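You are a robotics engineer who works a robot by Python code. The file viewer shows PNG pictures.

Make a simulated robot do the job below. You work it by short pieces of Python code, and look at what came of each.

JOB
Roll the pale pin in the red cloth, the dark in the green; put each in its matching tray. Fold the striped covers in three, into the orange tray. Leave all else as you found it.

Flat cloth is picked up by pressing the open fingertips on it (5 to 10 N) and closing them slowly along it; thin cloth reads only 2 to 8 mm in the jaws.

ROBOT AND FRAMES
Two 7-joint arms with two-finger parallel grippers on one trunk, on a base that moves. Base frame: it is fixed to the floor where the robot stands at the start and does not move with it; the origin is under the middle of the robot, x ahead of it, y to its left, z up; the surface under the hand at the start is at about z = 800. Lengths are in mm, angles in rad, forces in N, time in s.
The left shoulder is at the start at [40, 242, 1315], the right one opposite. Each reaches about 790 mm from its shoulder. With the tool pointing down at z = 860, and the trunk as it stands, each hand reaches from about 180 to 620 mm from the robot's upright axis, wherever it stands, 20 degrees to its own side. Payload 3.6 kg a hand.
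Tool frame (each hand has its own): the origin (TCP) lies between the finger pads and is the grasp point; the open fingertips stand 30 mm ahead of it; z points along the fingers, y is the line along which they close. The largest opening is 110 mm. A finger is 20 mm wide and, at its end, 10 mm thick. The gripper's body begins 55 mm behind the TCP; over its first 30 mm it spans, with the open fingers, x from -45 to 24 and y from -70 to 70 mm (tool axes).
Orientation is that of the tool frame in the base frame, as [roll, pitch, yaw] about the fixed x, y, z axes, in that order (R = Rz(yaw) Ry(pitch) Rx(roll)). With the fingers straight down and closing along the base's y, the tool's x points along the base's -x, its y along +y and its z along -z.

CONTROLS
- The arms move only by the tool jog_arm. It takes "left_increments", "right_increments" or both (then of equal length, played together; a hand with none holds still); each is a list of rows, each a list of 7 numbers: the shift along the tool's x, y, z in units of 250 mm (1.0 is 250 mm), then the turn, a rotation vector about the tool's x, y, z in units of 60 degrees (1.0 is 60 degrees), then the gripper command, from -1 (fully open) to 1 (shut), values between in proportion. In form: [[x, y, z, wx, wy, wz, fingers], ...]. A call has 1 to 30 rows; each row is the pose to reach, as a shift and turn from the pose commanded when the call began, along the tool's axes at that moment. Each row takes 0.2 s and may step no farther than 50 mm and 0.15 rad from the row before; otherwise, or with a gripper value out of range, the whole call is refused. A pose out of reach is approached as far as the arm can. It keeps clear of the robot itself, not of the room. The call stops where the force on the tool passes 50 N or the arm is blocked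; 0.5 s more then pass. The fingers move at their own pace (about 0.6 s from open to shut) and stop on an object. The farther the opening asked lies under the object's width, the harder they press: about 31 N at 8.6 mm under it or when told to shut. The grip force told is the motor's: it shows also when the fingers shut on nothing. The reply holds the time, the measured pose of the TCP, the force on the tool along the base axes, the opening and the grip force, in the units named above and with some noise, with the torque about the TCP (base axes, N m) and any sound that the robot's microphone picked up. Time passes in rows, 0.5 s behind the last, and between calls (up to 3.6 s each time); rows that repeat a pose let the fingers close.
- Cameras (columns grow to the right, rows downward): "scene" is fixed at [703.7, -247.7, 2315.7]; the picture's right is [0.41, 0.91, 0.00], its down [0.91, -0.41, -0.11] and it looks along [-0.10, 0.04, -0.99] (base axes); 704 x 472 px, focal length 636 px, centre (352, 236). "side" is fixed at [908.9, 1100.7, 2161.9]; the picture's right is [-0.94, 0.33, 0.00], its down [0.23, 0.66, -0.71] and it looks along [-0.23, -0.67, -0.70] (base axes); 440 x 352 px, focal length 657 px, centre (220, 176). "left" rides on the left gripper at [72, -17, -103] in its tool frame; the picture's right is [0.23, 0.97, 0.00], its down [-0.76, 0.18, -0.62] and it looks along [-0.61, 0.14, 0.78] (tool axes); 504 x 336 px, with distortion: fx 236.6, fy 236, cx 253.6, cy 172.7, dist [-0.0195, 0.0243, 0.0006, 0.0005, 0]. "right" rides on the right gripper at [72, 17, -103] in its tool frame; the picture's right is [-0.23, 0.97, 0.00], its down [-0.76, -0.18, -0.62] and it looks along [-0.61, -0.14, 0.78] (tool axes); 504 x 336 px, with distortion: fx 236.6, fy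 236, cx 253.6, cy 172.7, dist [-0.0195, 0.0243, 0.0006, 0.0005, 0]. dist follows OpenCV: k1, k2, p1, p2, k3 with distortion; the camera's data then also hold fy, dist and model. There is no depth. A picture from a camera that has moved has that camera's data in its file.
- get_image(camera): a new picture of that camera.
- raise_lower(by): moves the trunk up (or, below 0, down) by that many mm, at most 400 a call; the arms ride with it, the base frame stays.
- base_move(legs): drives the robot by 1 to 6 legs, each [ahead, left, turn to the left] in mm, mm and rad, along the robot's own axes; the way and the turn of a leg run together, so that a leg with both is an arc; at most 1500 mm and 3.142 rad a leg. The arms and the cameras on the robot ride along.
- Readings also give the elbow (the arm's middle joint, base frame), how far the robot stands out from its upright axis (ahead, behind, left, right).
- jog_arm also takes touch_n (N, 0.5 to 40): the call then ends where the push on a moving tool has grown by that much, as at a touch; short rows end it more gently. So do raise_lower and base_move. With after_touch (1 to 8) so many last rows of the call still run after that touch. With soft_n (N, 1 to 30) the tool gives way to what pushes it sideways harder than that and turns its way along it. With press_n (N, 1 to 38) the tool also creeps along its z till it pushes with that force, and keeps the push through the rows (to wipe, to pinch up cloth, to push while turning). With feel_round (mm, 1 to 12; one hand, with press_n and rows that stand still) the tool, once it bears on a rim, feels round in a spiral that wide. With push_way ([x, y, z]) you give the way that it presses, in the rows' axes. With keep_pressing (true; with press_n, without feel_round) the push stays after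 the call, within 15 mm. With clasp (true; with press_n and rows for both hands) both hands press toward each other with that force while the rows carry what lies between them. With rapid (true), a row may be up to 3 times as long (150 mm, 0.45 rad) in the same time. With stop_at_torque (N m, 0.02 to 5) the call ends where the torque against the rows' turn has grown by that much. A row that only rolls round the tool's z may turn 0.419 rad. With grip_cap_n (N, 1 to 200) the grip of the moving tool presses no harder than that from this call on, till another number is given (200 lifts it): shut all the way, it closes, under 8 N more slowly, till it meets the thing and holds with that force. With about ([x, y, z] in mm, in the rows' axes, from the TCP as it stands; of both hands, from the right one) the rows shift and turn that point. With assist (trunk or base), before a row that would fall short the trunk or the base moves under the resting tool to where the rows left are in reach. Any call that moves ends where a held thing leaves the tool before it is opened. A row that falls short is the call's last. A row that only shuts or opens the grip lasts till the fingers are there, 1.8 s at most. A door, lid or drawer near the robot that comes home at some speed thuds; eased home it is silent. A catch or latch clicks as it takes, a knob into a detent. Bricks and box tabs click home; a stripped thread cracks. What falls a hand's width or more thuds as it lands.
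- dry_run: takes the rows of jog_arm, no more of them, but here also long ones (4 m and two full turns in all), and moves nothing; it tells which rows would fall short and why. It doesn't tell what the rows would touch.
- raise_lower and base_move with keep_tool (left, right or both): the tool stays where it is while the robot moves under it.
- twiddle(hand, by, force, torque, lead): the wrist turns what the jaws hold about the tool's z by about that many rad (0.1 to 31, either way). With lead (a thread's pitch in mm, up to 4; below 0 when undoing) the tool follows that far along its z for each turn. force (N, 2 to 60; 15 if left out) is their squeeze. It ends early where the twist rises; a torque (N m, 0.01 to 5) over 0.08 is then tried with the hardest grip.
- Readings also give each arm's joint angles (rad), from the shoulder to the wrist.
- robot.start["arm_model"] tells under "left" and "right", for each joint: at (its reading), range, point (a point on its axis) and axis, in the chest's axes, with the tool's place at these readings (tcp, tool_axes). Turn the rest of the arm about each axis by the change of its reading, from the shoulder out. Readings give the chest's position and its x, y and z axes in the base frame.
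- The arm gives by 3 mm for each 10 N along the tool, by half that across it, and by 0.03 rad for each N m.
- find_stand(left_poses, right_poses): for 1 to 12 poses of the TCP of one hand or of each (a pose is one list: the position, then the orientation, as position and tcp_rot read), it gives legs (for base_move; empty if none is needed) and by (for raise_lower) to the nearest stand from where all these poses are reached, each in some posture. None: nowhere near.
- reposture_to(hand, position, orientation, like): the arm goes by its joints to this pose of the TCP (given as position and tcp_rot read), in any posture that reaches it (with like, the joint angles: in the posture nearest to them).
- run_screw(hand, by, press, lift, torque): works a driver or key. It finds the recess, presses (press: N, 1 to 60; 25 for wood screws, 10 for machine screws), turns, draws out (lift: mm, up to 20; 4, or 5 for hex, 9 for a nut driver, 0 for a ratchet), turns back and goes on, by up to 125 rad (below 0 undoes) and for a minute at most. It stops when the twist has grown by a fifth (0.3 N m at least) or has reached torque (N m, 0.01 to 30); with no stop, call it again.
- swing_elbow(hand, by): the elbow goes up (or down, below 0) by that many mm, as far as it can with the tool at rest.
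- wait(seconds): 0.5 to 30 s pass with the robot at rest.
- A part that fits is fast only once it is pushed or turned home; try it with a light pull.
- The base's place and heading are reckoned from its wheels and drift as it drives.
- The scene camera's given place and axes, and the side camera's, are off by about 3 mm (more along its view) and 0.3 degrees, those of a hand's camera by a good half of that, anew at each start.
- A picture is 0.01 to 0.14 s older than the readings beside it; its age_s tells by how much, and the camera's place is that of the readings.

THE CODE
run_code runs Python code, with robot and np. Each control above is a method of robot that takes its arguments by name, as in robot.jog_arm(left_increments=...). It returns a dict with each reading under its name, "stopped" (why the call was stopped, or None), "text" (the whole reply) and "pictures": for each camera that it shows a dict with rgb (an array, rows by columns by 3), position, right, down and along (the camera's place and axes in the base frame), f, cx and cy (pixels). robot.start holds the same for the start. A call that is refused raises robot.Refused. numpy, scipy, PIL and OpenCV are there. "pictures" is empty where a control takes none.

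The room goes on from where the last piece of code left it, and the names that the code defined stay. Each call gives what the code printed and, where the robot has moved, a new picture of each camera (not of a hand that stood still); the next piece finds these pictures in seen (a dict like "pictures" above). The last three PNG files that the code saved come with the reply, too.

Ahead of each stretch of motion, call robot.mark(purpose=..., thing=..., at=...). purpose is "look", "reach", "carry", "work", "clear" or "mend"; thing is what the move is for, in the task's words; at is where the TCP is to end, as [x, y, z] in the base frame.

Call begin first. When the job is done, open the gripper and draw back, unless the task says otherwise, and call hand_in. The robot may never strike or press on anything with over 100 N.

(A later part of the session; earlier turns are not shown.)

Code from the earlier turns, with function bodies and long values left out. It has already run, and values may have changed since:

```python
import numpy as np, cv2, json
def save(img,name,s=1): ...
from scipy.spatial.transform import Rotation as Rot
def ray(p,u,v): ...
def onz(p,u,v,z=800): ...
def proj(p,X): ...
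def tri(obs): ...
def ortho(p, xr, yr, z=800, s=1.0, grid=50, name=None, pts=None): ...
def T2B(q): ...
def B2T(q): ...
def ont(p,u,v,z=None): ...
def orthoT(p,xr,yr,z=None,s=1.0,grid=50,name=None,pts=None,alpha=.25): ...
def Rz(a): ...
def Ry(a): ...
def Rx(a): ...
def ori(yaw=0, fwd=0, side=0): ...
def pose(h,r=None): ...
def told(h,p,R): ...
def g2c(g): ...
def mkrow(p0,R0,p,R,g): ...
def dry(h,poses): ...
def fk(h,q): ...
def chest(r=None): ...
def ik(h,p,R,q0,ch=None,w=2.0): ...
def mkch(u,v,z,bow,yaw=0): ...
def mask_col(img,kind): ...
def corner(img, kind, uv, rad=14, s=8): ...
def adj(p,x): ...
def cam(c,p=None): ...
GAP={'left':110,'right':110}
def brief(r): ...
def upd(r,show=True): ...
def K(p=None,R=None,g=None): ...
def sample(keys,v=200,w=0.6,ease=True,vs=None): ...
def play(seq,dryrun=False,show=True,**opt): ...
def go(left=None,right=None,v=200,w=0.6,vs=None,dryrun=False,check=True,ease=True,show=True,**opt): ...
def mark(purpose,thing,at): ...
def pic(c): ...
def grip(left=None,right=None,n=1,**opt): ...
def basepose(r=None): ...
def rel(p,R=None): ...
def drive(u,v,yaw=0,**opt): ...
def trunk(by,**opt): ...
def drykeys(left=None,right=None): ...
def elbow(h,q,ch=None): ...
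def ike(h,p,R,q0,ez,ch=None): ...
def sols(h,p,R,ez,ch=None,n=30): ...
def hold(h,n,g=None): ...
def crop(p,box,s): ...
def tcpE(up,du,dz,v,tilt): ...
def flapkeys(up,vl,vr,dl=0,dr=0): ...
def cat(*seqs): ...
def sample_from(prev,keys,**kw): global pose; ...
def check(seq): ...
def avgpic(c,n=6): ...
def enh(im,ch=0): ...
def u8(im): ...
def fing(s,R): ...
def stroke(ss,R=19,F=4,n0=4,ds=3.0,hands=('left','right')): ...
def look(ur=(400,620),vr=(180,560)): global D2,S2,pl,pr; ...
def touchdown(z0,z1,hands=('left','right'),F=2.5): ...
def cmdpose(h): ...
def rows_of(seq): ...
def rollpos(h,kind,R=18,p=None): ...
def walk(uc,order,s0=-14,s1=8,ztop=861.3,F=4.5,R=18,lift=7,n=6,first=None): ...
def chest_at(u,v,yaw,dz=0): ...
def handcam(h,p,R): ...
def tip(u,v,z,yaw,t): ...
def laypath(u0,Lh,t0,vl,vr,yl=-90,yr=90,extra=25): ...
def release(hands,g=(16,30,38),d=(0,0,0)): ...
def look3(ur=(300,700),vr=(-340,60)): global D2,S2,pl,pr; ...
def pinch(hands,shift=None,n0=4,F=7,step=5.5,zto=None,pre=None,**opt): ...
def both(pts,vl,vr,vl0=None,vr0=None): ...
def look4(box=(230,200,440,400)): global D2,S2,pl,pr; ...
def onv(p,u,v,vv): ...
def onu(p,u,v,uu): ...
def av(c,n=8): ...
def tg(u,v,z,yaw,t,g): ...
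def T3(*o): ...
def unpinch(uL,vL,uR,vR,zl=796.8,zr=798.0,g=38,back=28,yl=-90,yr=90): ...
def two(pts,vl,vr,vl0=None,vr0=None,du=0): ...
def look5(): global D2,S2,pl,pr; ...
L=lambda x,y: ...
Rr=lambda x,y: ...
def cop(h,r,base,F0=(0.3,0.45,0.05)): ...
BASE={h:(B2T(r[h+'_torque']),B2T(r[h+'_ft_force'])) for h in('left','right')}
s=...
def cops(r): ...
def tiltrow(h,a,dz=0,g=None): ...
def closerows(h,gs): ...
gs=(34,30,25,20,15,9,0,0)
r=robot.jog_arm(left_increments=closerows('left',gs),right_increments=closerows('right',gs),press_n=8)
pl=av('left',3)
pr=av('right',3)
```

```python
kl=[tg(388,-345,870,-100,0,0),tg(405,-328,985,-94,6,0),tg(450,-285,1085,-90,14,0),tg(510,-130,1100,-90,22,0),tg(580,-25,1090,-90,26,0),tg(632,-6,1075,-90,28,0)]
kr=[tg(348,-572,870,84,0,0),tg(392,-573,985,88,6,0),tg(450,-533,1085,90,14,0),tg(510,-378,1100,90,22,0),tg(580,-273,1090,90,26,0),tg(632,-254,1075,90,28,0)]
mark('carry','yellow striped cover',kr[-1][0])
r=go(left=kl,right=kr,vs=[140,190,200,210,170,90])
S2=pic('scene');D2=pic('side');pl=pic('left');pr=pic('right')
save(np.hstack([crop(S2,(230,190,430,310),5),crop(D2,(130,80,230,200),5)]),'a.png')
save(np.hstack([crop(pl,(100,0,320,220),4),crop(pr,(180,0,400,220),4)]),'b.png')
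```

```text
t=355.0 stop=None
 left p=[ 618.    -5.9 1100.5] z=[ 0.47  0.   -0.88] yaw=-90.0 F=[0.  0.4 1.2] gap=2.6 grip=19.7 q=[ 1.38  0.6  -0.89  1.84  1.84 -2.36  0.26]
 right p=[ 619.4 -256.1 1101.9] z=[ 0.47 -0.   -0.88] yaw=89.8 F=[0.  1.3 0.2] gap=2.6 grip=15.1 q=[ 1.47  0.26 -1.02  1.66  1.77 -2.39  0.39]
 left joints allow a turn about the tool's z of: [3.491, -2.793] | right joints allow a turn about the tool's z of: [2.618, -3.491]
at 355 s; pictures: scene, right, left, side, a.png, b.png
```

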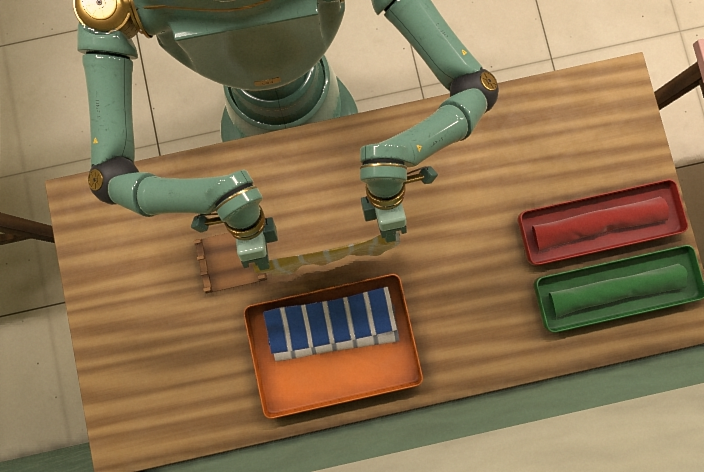

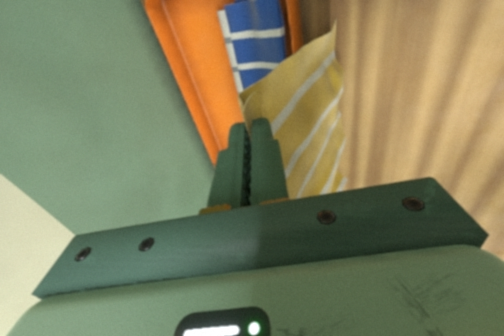

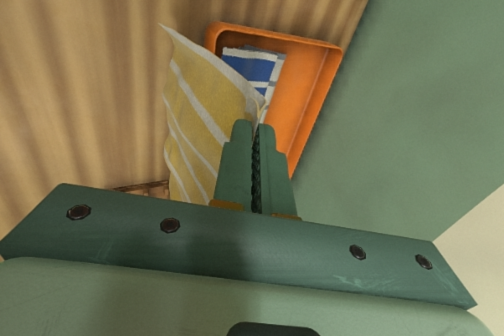

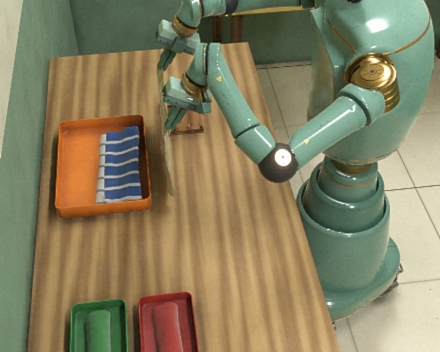

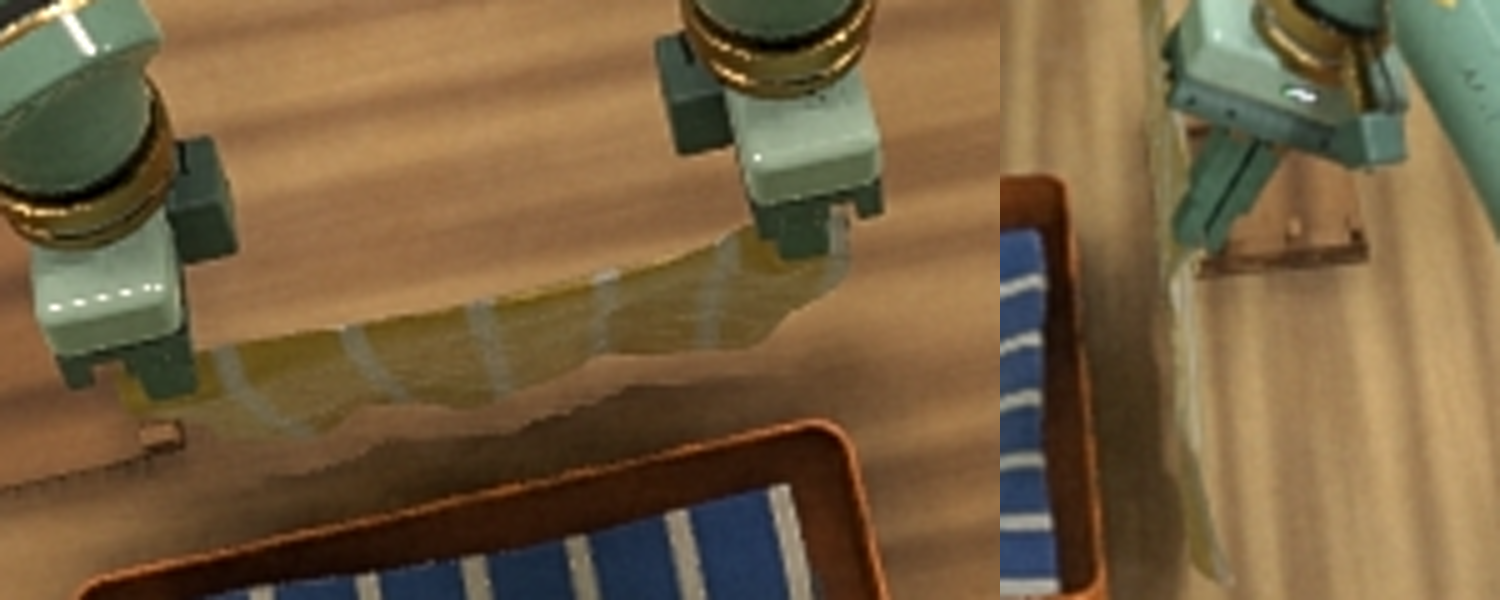

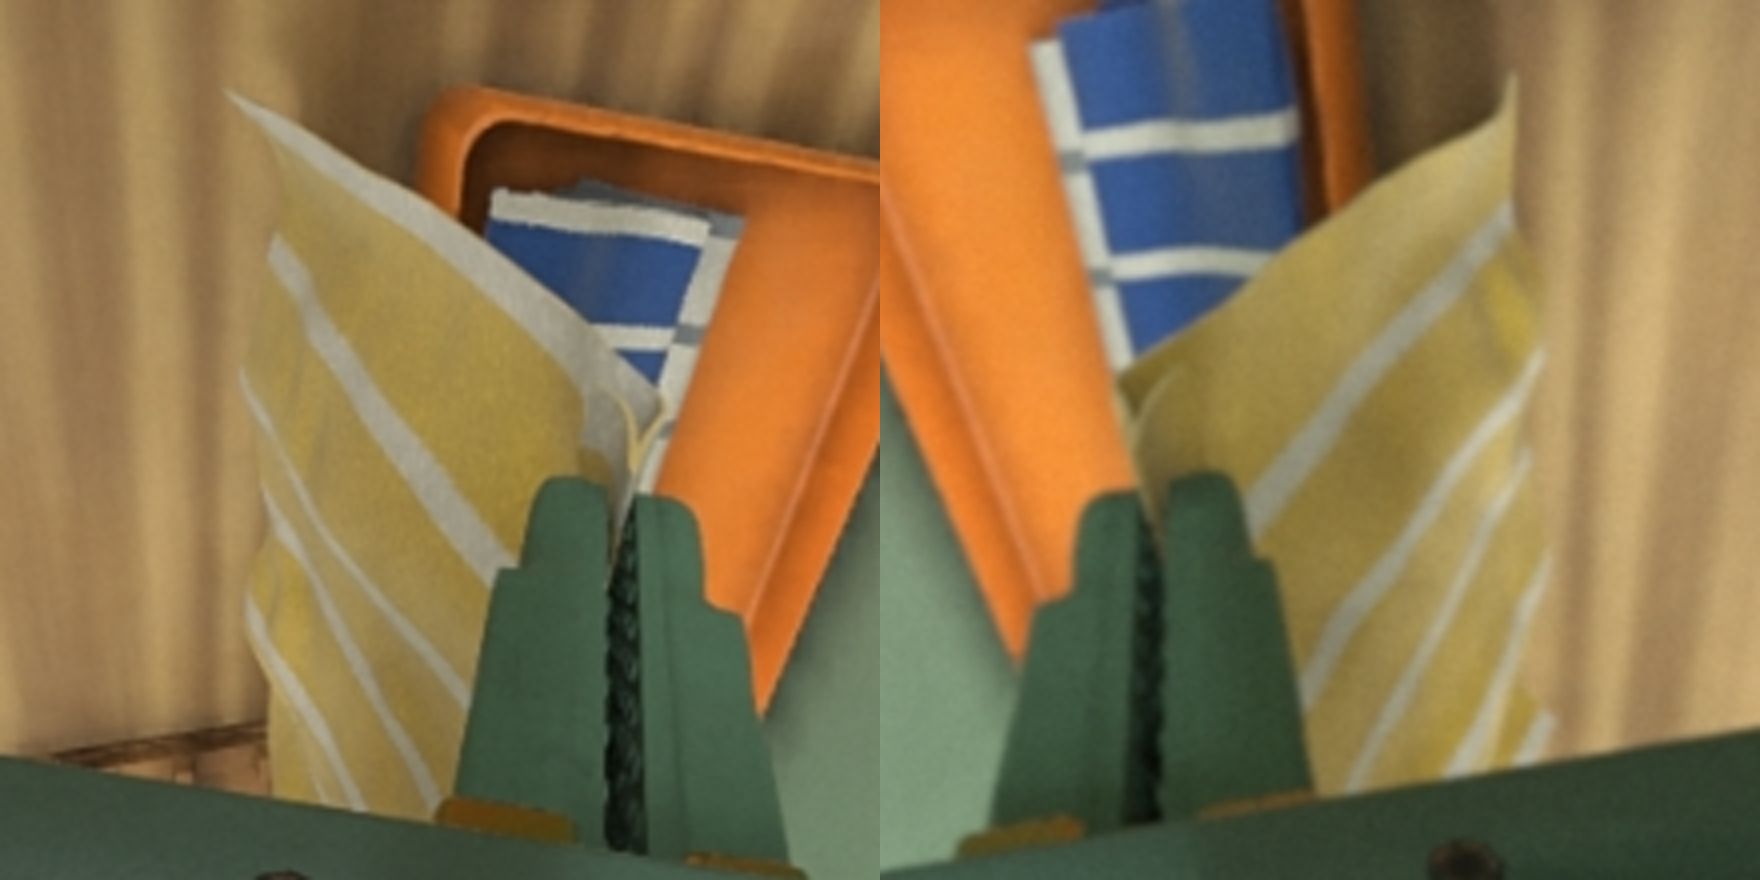

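```python
S2=pic('scene');D2=pic('side');pl=pic('left');pr=pic('right')
save(np.hstack([crop(pl,(100,0,320,220),4),crop(pr,(180,0,400,220),4)]),'b.png')
save(crop(D2,(150,150,200,210),12),'a.png')
print(T3((pl,156.5,22.5),(D2,176,197)))
for z in (820,826,832,838):
    print(z,[np.round(ont(pl,100+x/4,y/4,z),0)[:2] for x,y in((226,90),(272,245),(240,372),(262,490),(248,605))],[np.round(ont(pr,180+(x-880)/4,y/4,z),0)[:2] for x,y in((1515,72),(1510,210),(1542,355),(1530,455),(1548,570))])
```

```text
(array([619.8,   4.5, 830.5]), [array([1.5, 0.8]), array([0.6, 0.1])])
820 [array([620.,   3.]), array([634., -42.]), array([623., -89.]), array([ 631., -139.]), array([ 625., -197.])] [array([ 637., -272.]), array([ 639., -231.]), array([ 629., -179.]), array([ 633., -137.]), array([626., -82.])]
826 [array([619.,   4.]), array([633., -40.]), array([622., -87.]), array([ 630., -136.]), array([ 624., -193.])] [array([ 636., -273.]), array([ 638., -232.]), array([ 627., -181.]), array([ 632., -140.]), array([625., -86.])]
832 [array([618.,   5.]), array([632., -39.]), array([621., -84.]), array([ 629., -133.]), array([ 623., -188.])] [array([ 635., -274.]), array([ 637., -234.]), array([ 626., -183.]), array([ 630., -144.]), array([623., -90.])]
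838 [array([617.,   6.]), array([630., -37.]), array([620., -81.]), array([ 627., -129.]), array([ 622., -184.])] [array([ 633., -275.]), array([ 635., -236.]), array([ 625., -186.]), array([ 629., -147.]), array([622., -95.])]
at 357 s; pictures: b.png, a.png
```

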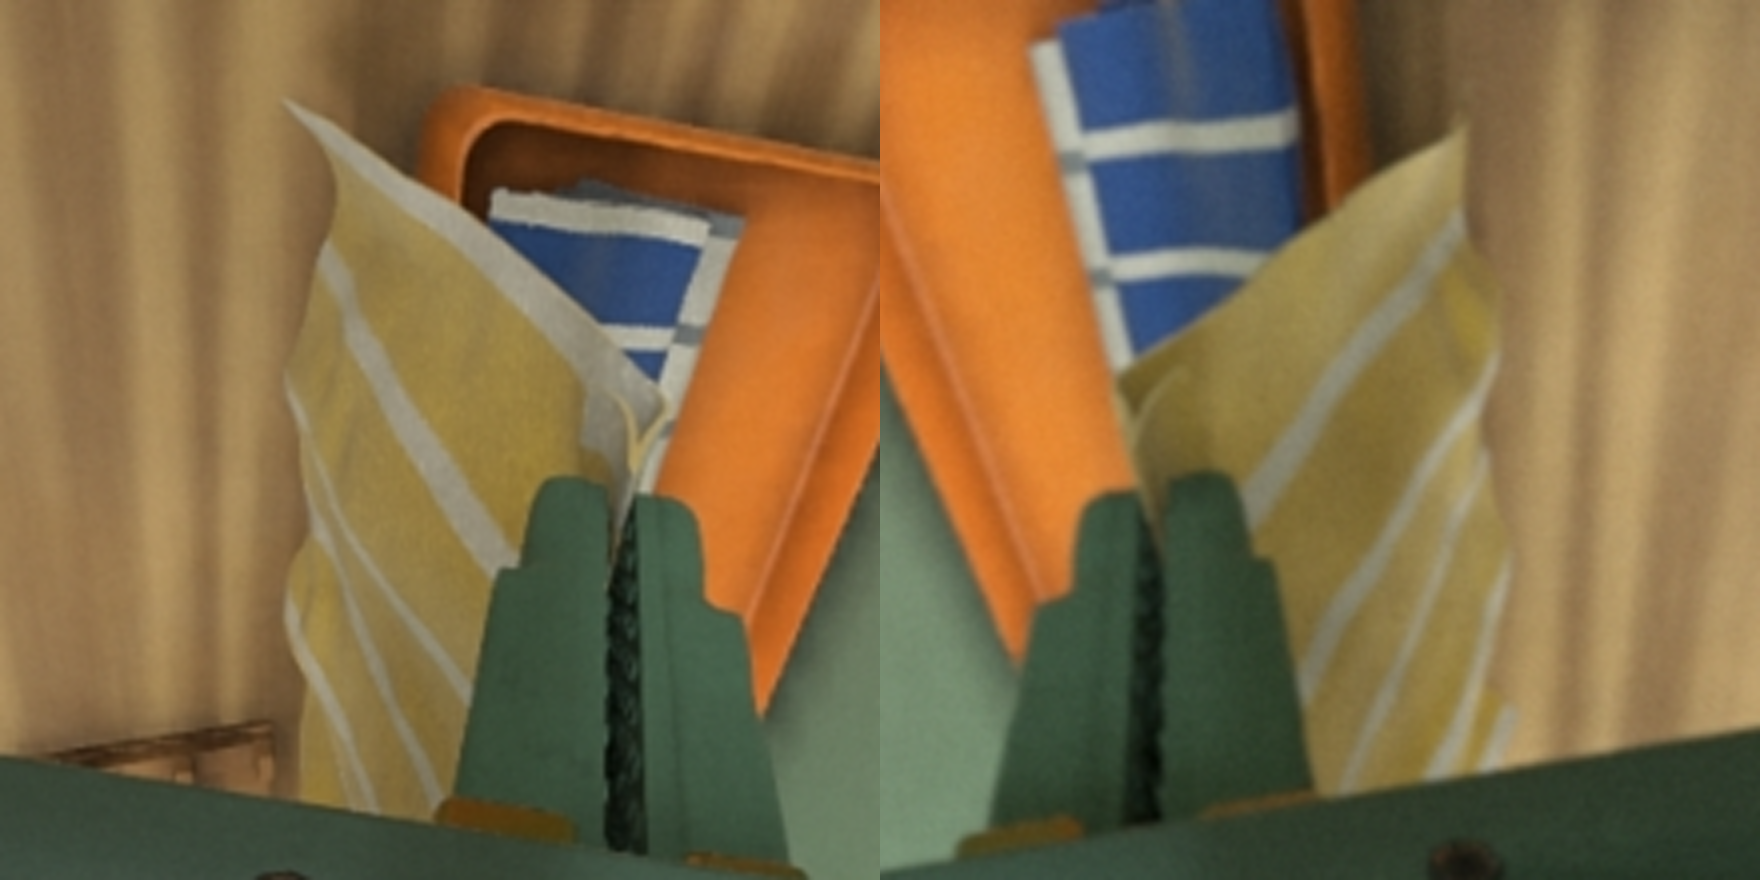

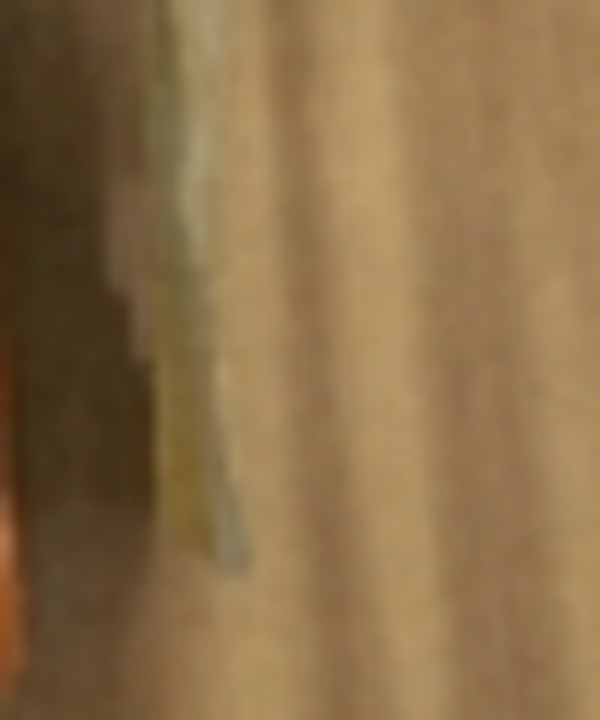

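```python
pts=[(660,1054,29),(603,1031,25),(503,925,15),(412,848,4),(388,823,0)]
kl,kr=both(pts,-4,-252)
mark('work','yellow striped cover',kr[-1][0])
r=go(left=kl,right=kr,vs=[90,150,200,190,110])
look3((300,700),(-320,60))
save(np.hstack([crop(pl,(130,20,504,220),2.4),crop(pr,(0,20,380,220),2.4)]),'c.png')
```

```text
t=359.7 stop=None
 left p=[388.1  -3.8 852. ] z=[ 0. -0. -1.] yaw=-89.8 F=[-0.1  0.3 -0.1] gap=2.6 grip=19.9 q=[ 0.74  0.82 -1.08  2.28  1.66 -2.15  0.44]
 right p=[ 387.8 -251.1  853.3] z=[-0.    0.01 -1.  ] yaw=89.9 F=[0.3 0.5 0.3] gap=2.6 grip=15.0 q=[ 0.95  0.43 -1.33  2.09  1.72 -2.24  0.72]
 left joints allow a turn about the tool's z of: [3.491, -2.443] | right joints allow a turn about the tool's z of: [2.269, -3.84]
at 360 s; pictures: scene, right, left, side, a.png, b.png, c.png
```

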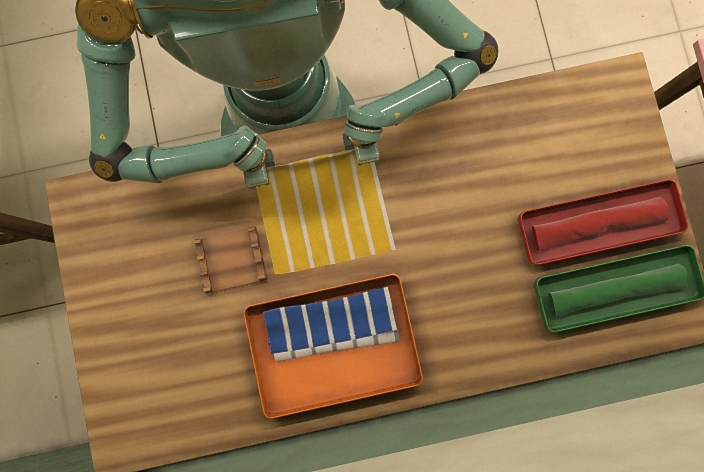

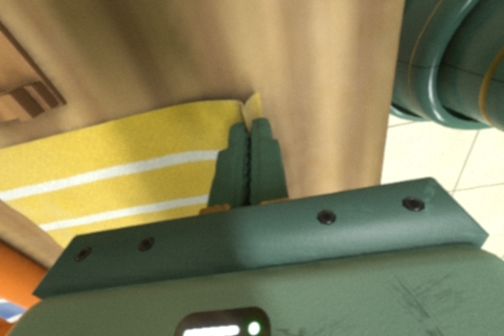

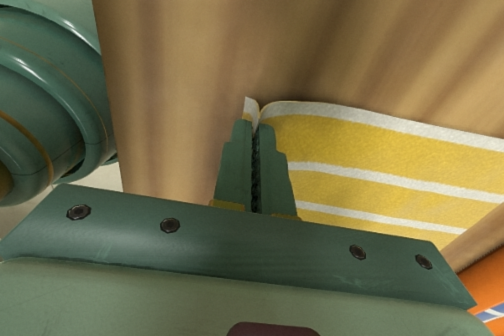

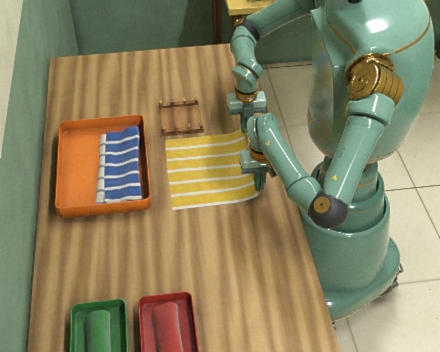

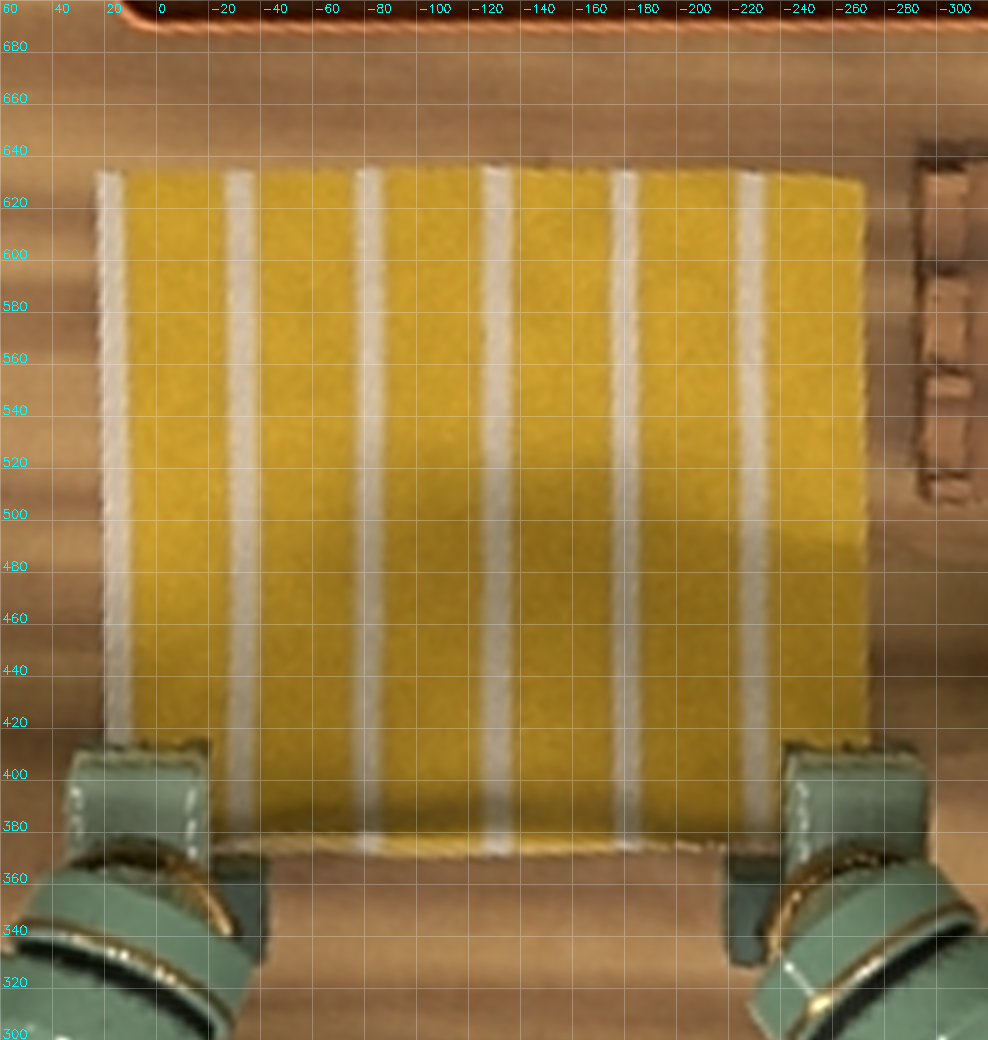

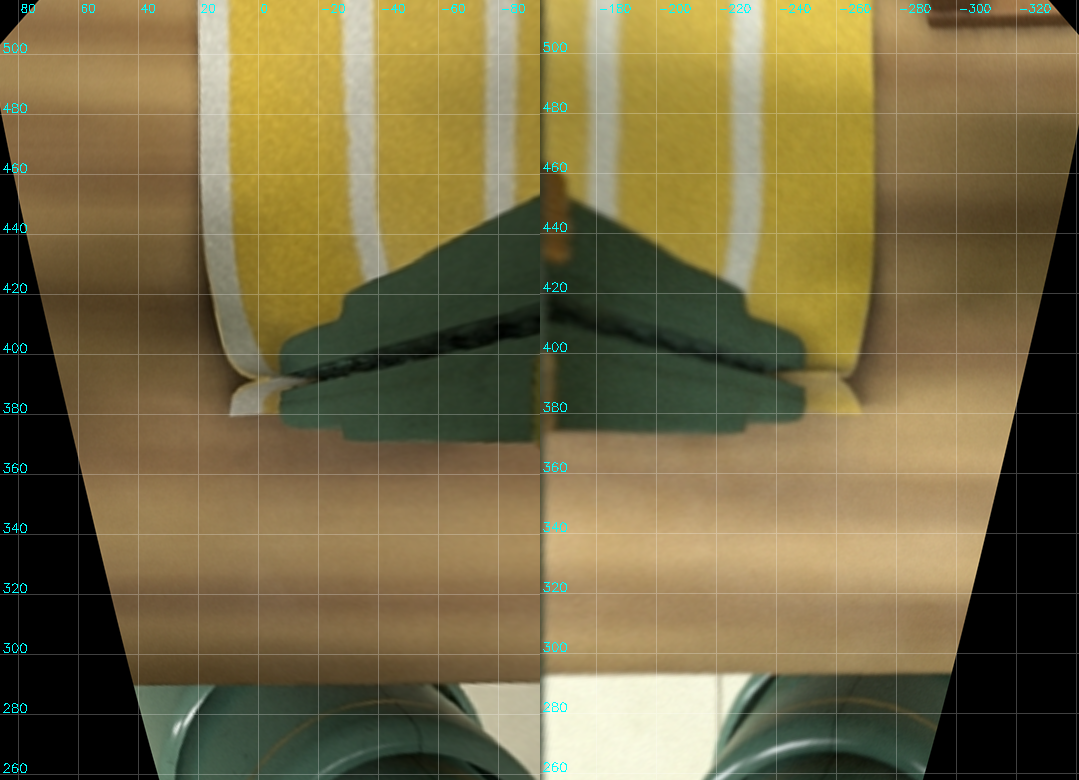

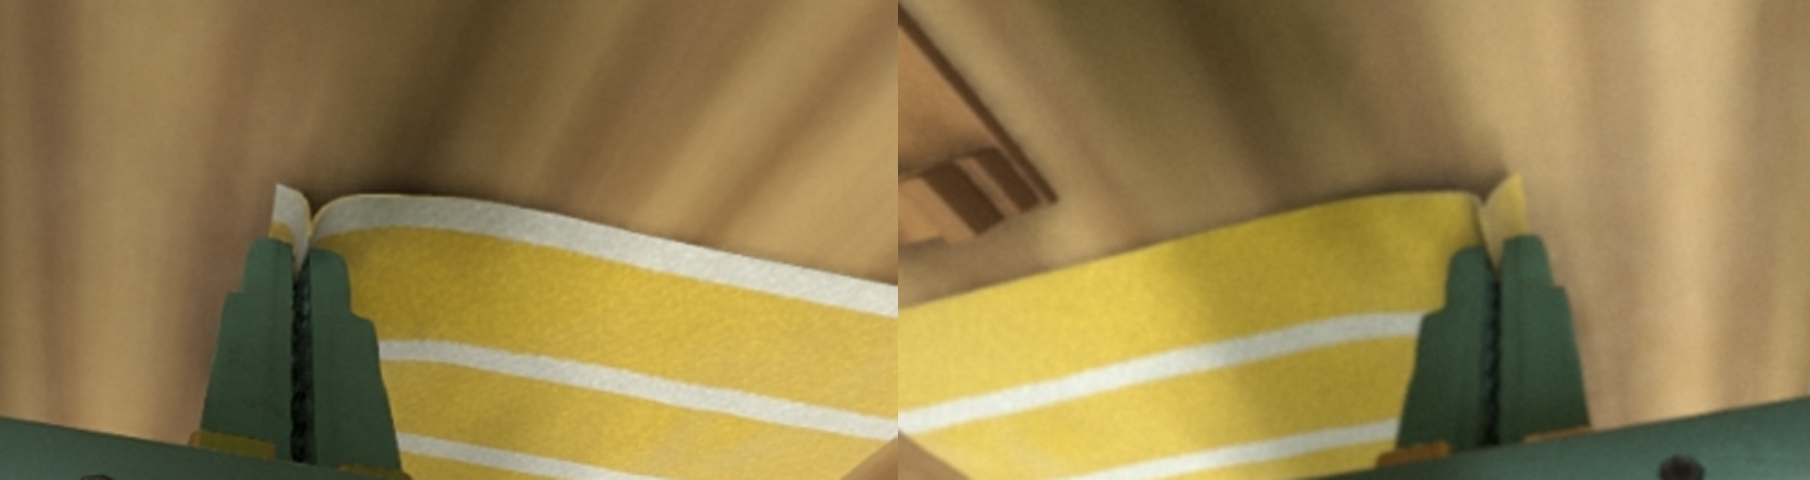

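```python
s1=unpinch(393,-4,393,-252,zl=797.3,zr=797.5,back=24)
kl=[tg(370,-4,815,-90,0,38),tg(392,0,836,-90,0,38),tg(418,4,838,-90,0,38)]
kr=[tg(370,-252,815,90,0,38),tg(392,-253,836,90,-0.5,38),tg(420,-254,838,90,-0.8,38)]
s2=sample_from(s1,{'left':kl,'right':kr},v=90,ease=False)
check(cat(s1,s2))
mark('work','yellow striped cover',s1['right'][-1][0])
r=play(s1)
if not r['stopped']:
    mark('reach','yellow striped cover',kr[-1][0])
    r=play(s2)
look3((300,700),(-320,60))
save(np.hstack([crop(pl,(80,20,430,220),2.6),crop(pr,(74,20,424,220),2.6)]),'c.png')
```

```text
t=361.7 stop=None
 left p=[369.2  -3.9 828.4] z=[ 0.  0. -1.] yaw=-90.4 F=[0.9 0.7 1.2] gap=38.5 grip=0.1 q=[ 0.64  0.82 -1.08  2.28  1.54 -2.12  0.41]
 right p=[ 369.6 -251.2  829. ] z=[ 0. -0. -1.] yaw=89.8 F=[1.3 1.  4.3] gap=37.4 grip=0.0 q=[ 0.86  0.43 -1.35  2.1   1.61 -2.23  0.7 ]
 left joints allow a turn about the tool's z of: [3.316, -2.443] | right joints allow a turn about the tool's z of: [2.269, -3.665]
t=363.2 stop=None
 left p=[418.3   3.8 867.4] z=[ 0.  0. -1.] yaw=-89.9 F=[-0.3  0.5  0.1] gap=38.5 grip=0.0 q=[ 0.81  0.81 -1.05  2.21  1.75 -2.18  0.4 ]
 right p=[ 420.4 -253.7  867.5] z=[-0.02  0.   -1.  ] yaw=90.2 F=[0.2 0.4 0.2] gap=37.4 grip=0.1 q=[ 1.    0.41 -1.27  2.01  1.8  -2.26  0.64]
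 left joints allow a turn about the tool's z of: [3.665, -2.618] | right joints allow a turn about the tool's z of: [2.443, -3.84]
at 363 s; pictures: scene, right, left, side, a.png, b.png, c.png
```

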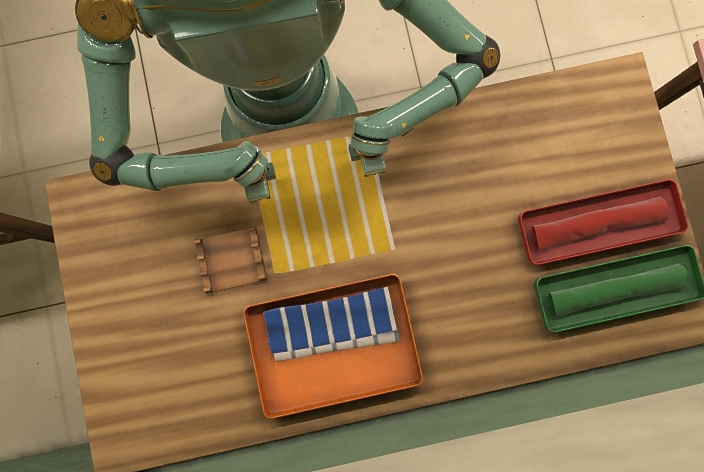

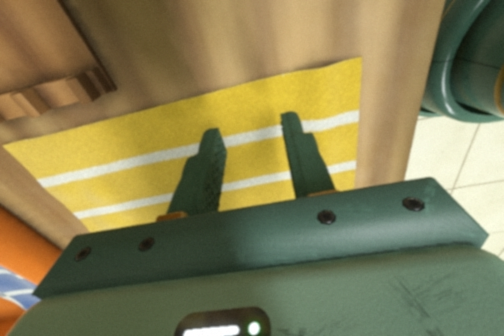

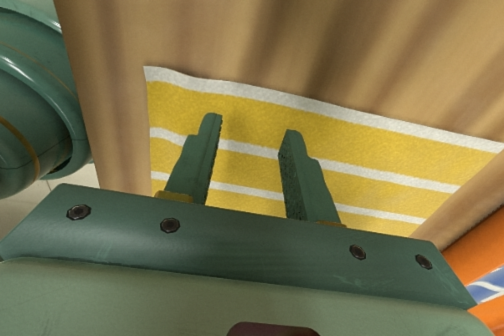

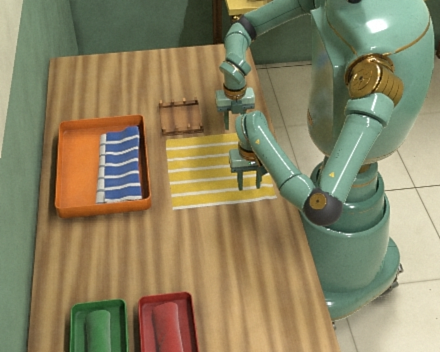

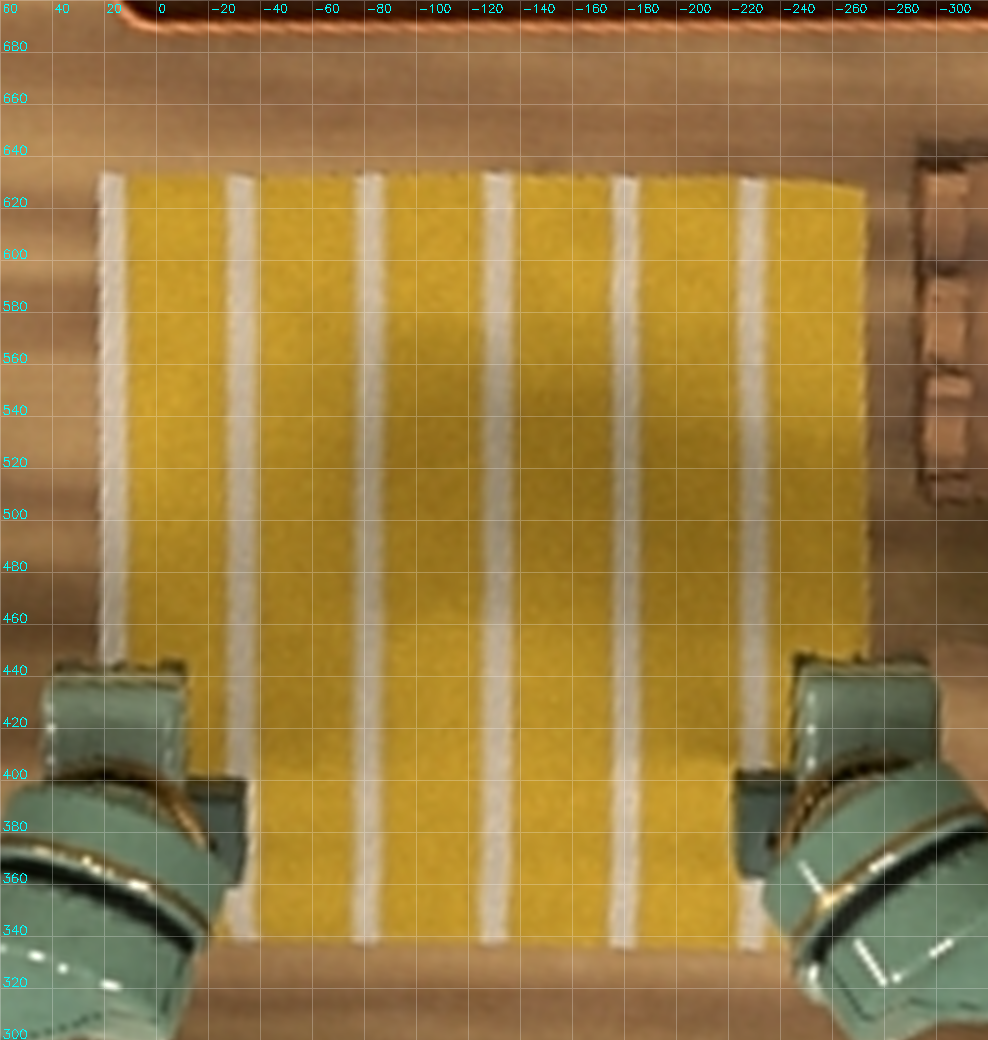

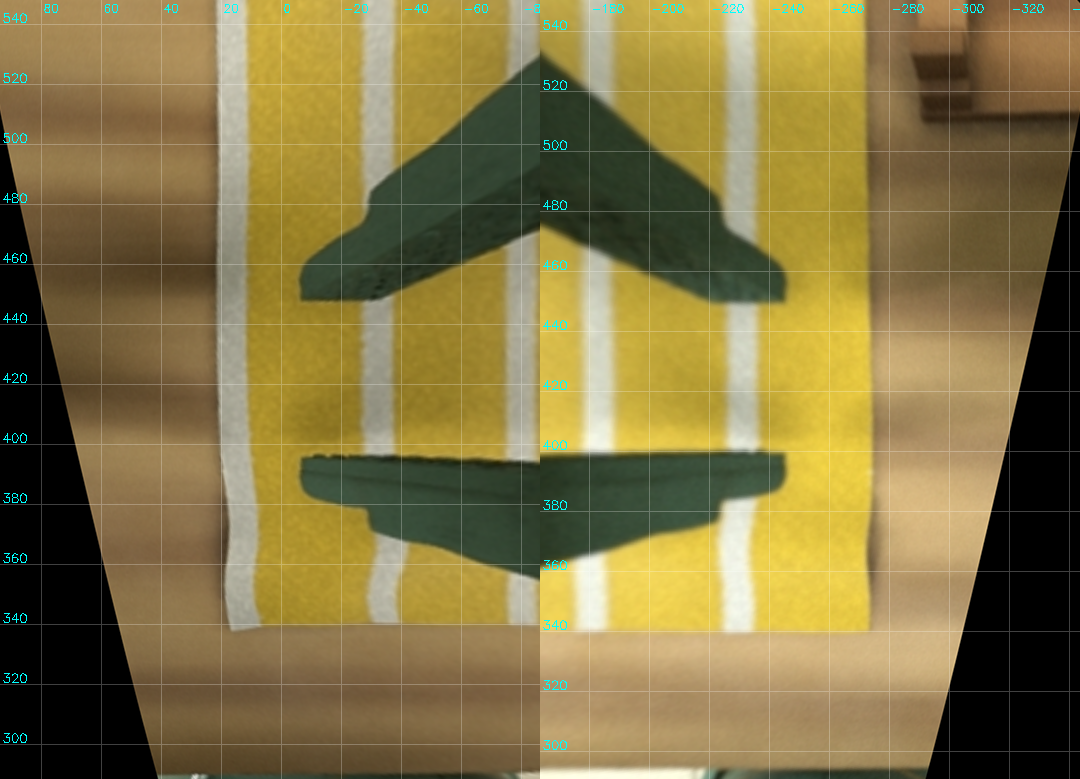

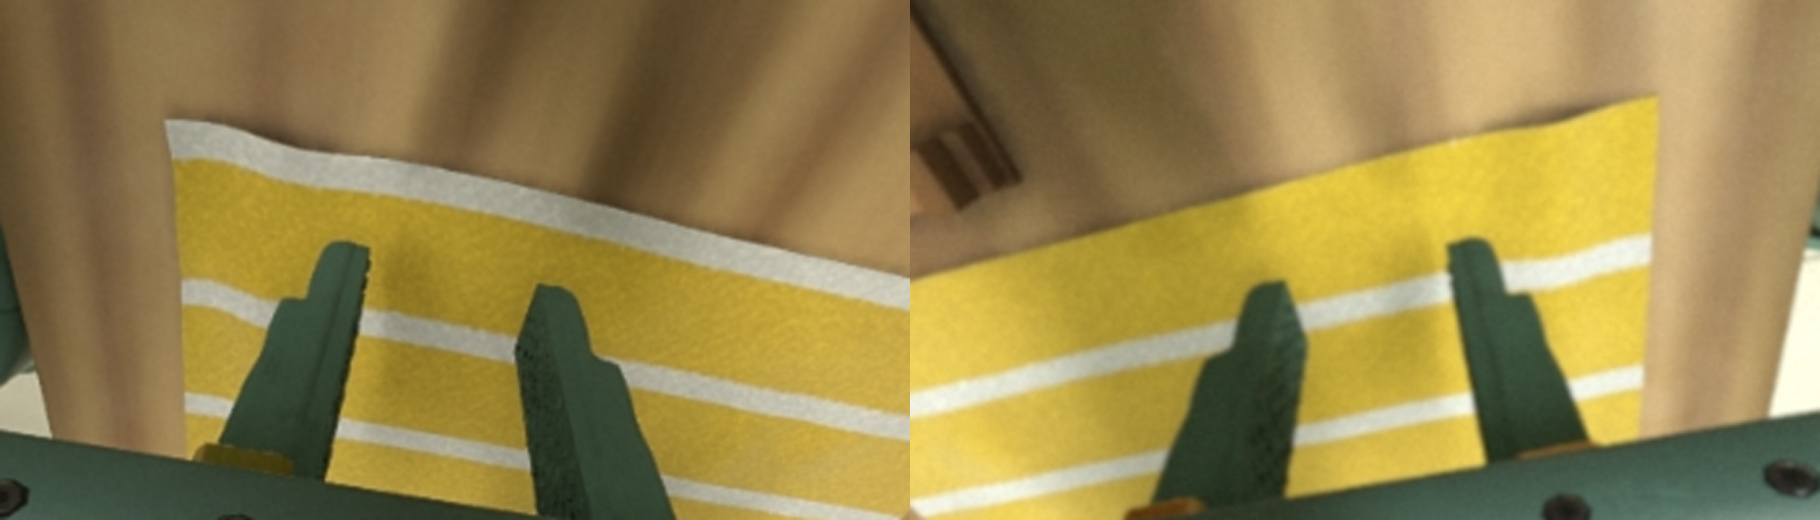

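```python
mark('reach','yellow striped cover',[431,-255,829])
RL=ori(-90,0);RR=ori(90,-0.6)
s=sample({'left':[K([431,4,835],RL,38)],'right':[K([431,-255,835],RR,38)]},v=100,ease=False)
r=play(s,show=False)
BASE={h:(B2T(r[h+'_torque']),B2T(r[h+'_ft_force'])) for h in('left','right')}
s={'left':[K([431,4,z],RL,38) for z in(831,828,826,825.5)],'right':[K([431,-255,z],RR,38) for z in(831,828,826.5,826)]}
r=play(s);cops(r)
```

```text
t=365.0 stop=None
 left p=[430.3   4.1 827.5] z=[-0.  0. -1.] yaw=-89.9 F=[-1.   0.7  7.5] gap=38.5 grip=0.1 q=[ 0.71  0.76 -1.01  2.09  1.6  -2.1   0.25]
 right p=[ 430.3 -254.4  828.2] z=[-0.01  0.   -1.  ] yaw=90.2 F=[0.9 0.8 5.4] gap=37.4 grip=0.3 q=[ 0.88  0.39 -1.23  1.91  1.63 -2.2   0.49]
 left joints allow a turn about the tool's z of: [3.142, -2.618] | right joints allow a turn about the tool's z of: [2.443, -3.491]
left along closing -14.0 cop [-14.   -0.4] [-0.7  0.3  7.4]
right along closing -9.6 cop [-9.6  6.8] [0.6 0.3 5.1]
at 365 s; pictures: scene, right, left, side
```

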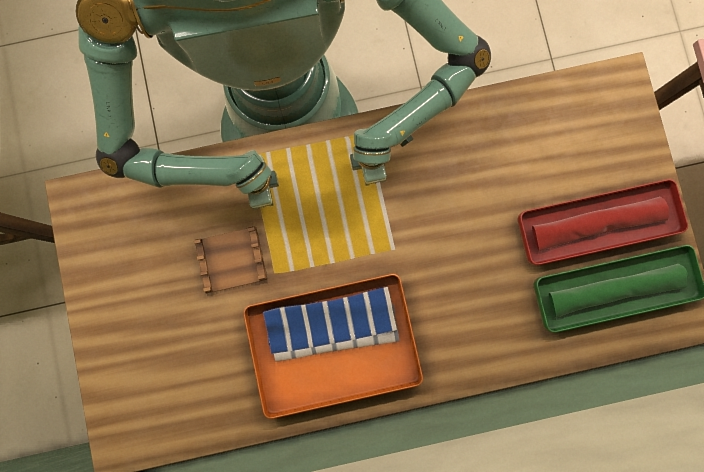

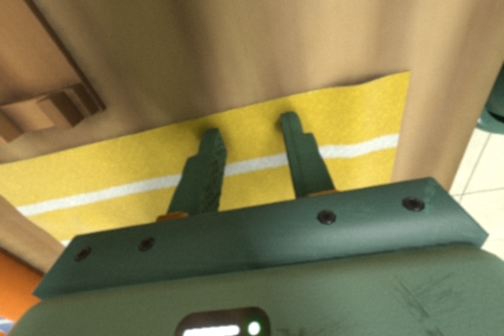

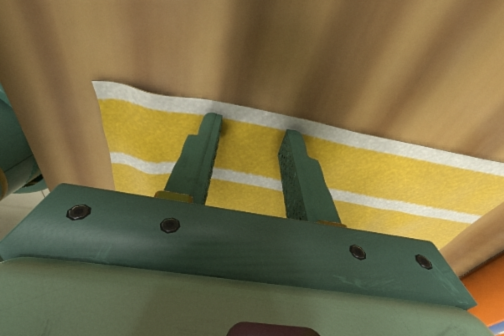

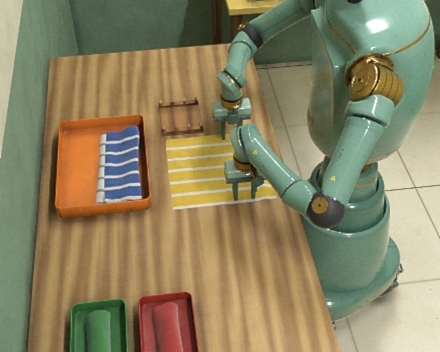

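```python
gs=(38,38,33,28,23,18,13,9,0,0)
r=robot.jog_arm(left_increments=[tiltrow('left',0.0055,0,g) for g in gs],right_increments=[tiltrow('right',0.003,0,g) for g in gs],press_n=8);GAP['left']=GAP['right']=0;upd(r)
look3((300,700),(-320,60))
save(np.hstack([crop(pl,(80,20,430,220),2.6),crop(pr,(74,20,424,220),2.6)]),'c.png')
```

```text
t=368.7 stop=None
 left p=[430.4   3.7 827.5] z=[ 0.    0.01 -1.  ] yaw=-90.1 F=[-1.6  0.9  7.2] gap=2.2 grip=31.1 q=[ 0.71  0.76 -1.01  2.09  1.6  -2.11  0.26]
 right p=[ 430.3 -254.3  828.3] z=[-0.01 -0.   -1.  ] yaw=90.1 F=[0.  1.3 4.6] gap=1.9 grip=31.0 q=[ 0.89  0.39 -1.24  1.91  1.63 -2.2   0.49]
 left joints allow a turn about the tool's z of: [3.142, -2.618] | right joints allow a turn about the tool's z of: [2.443, -3.491]
at 369 s; pictures: scene, right, left, side, a.png, b.png, c.png
```

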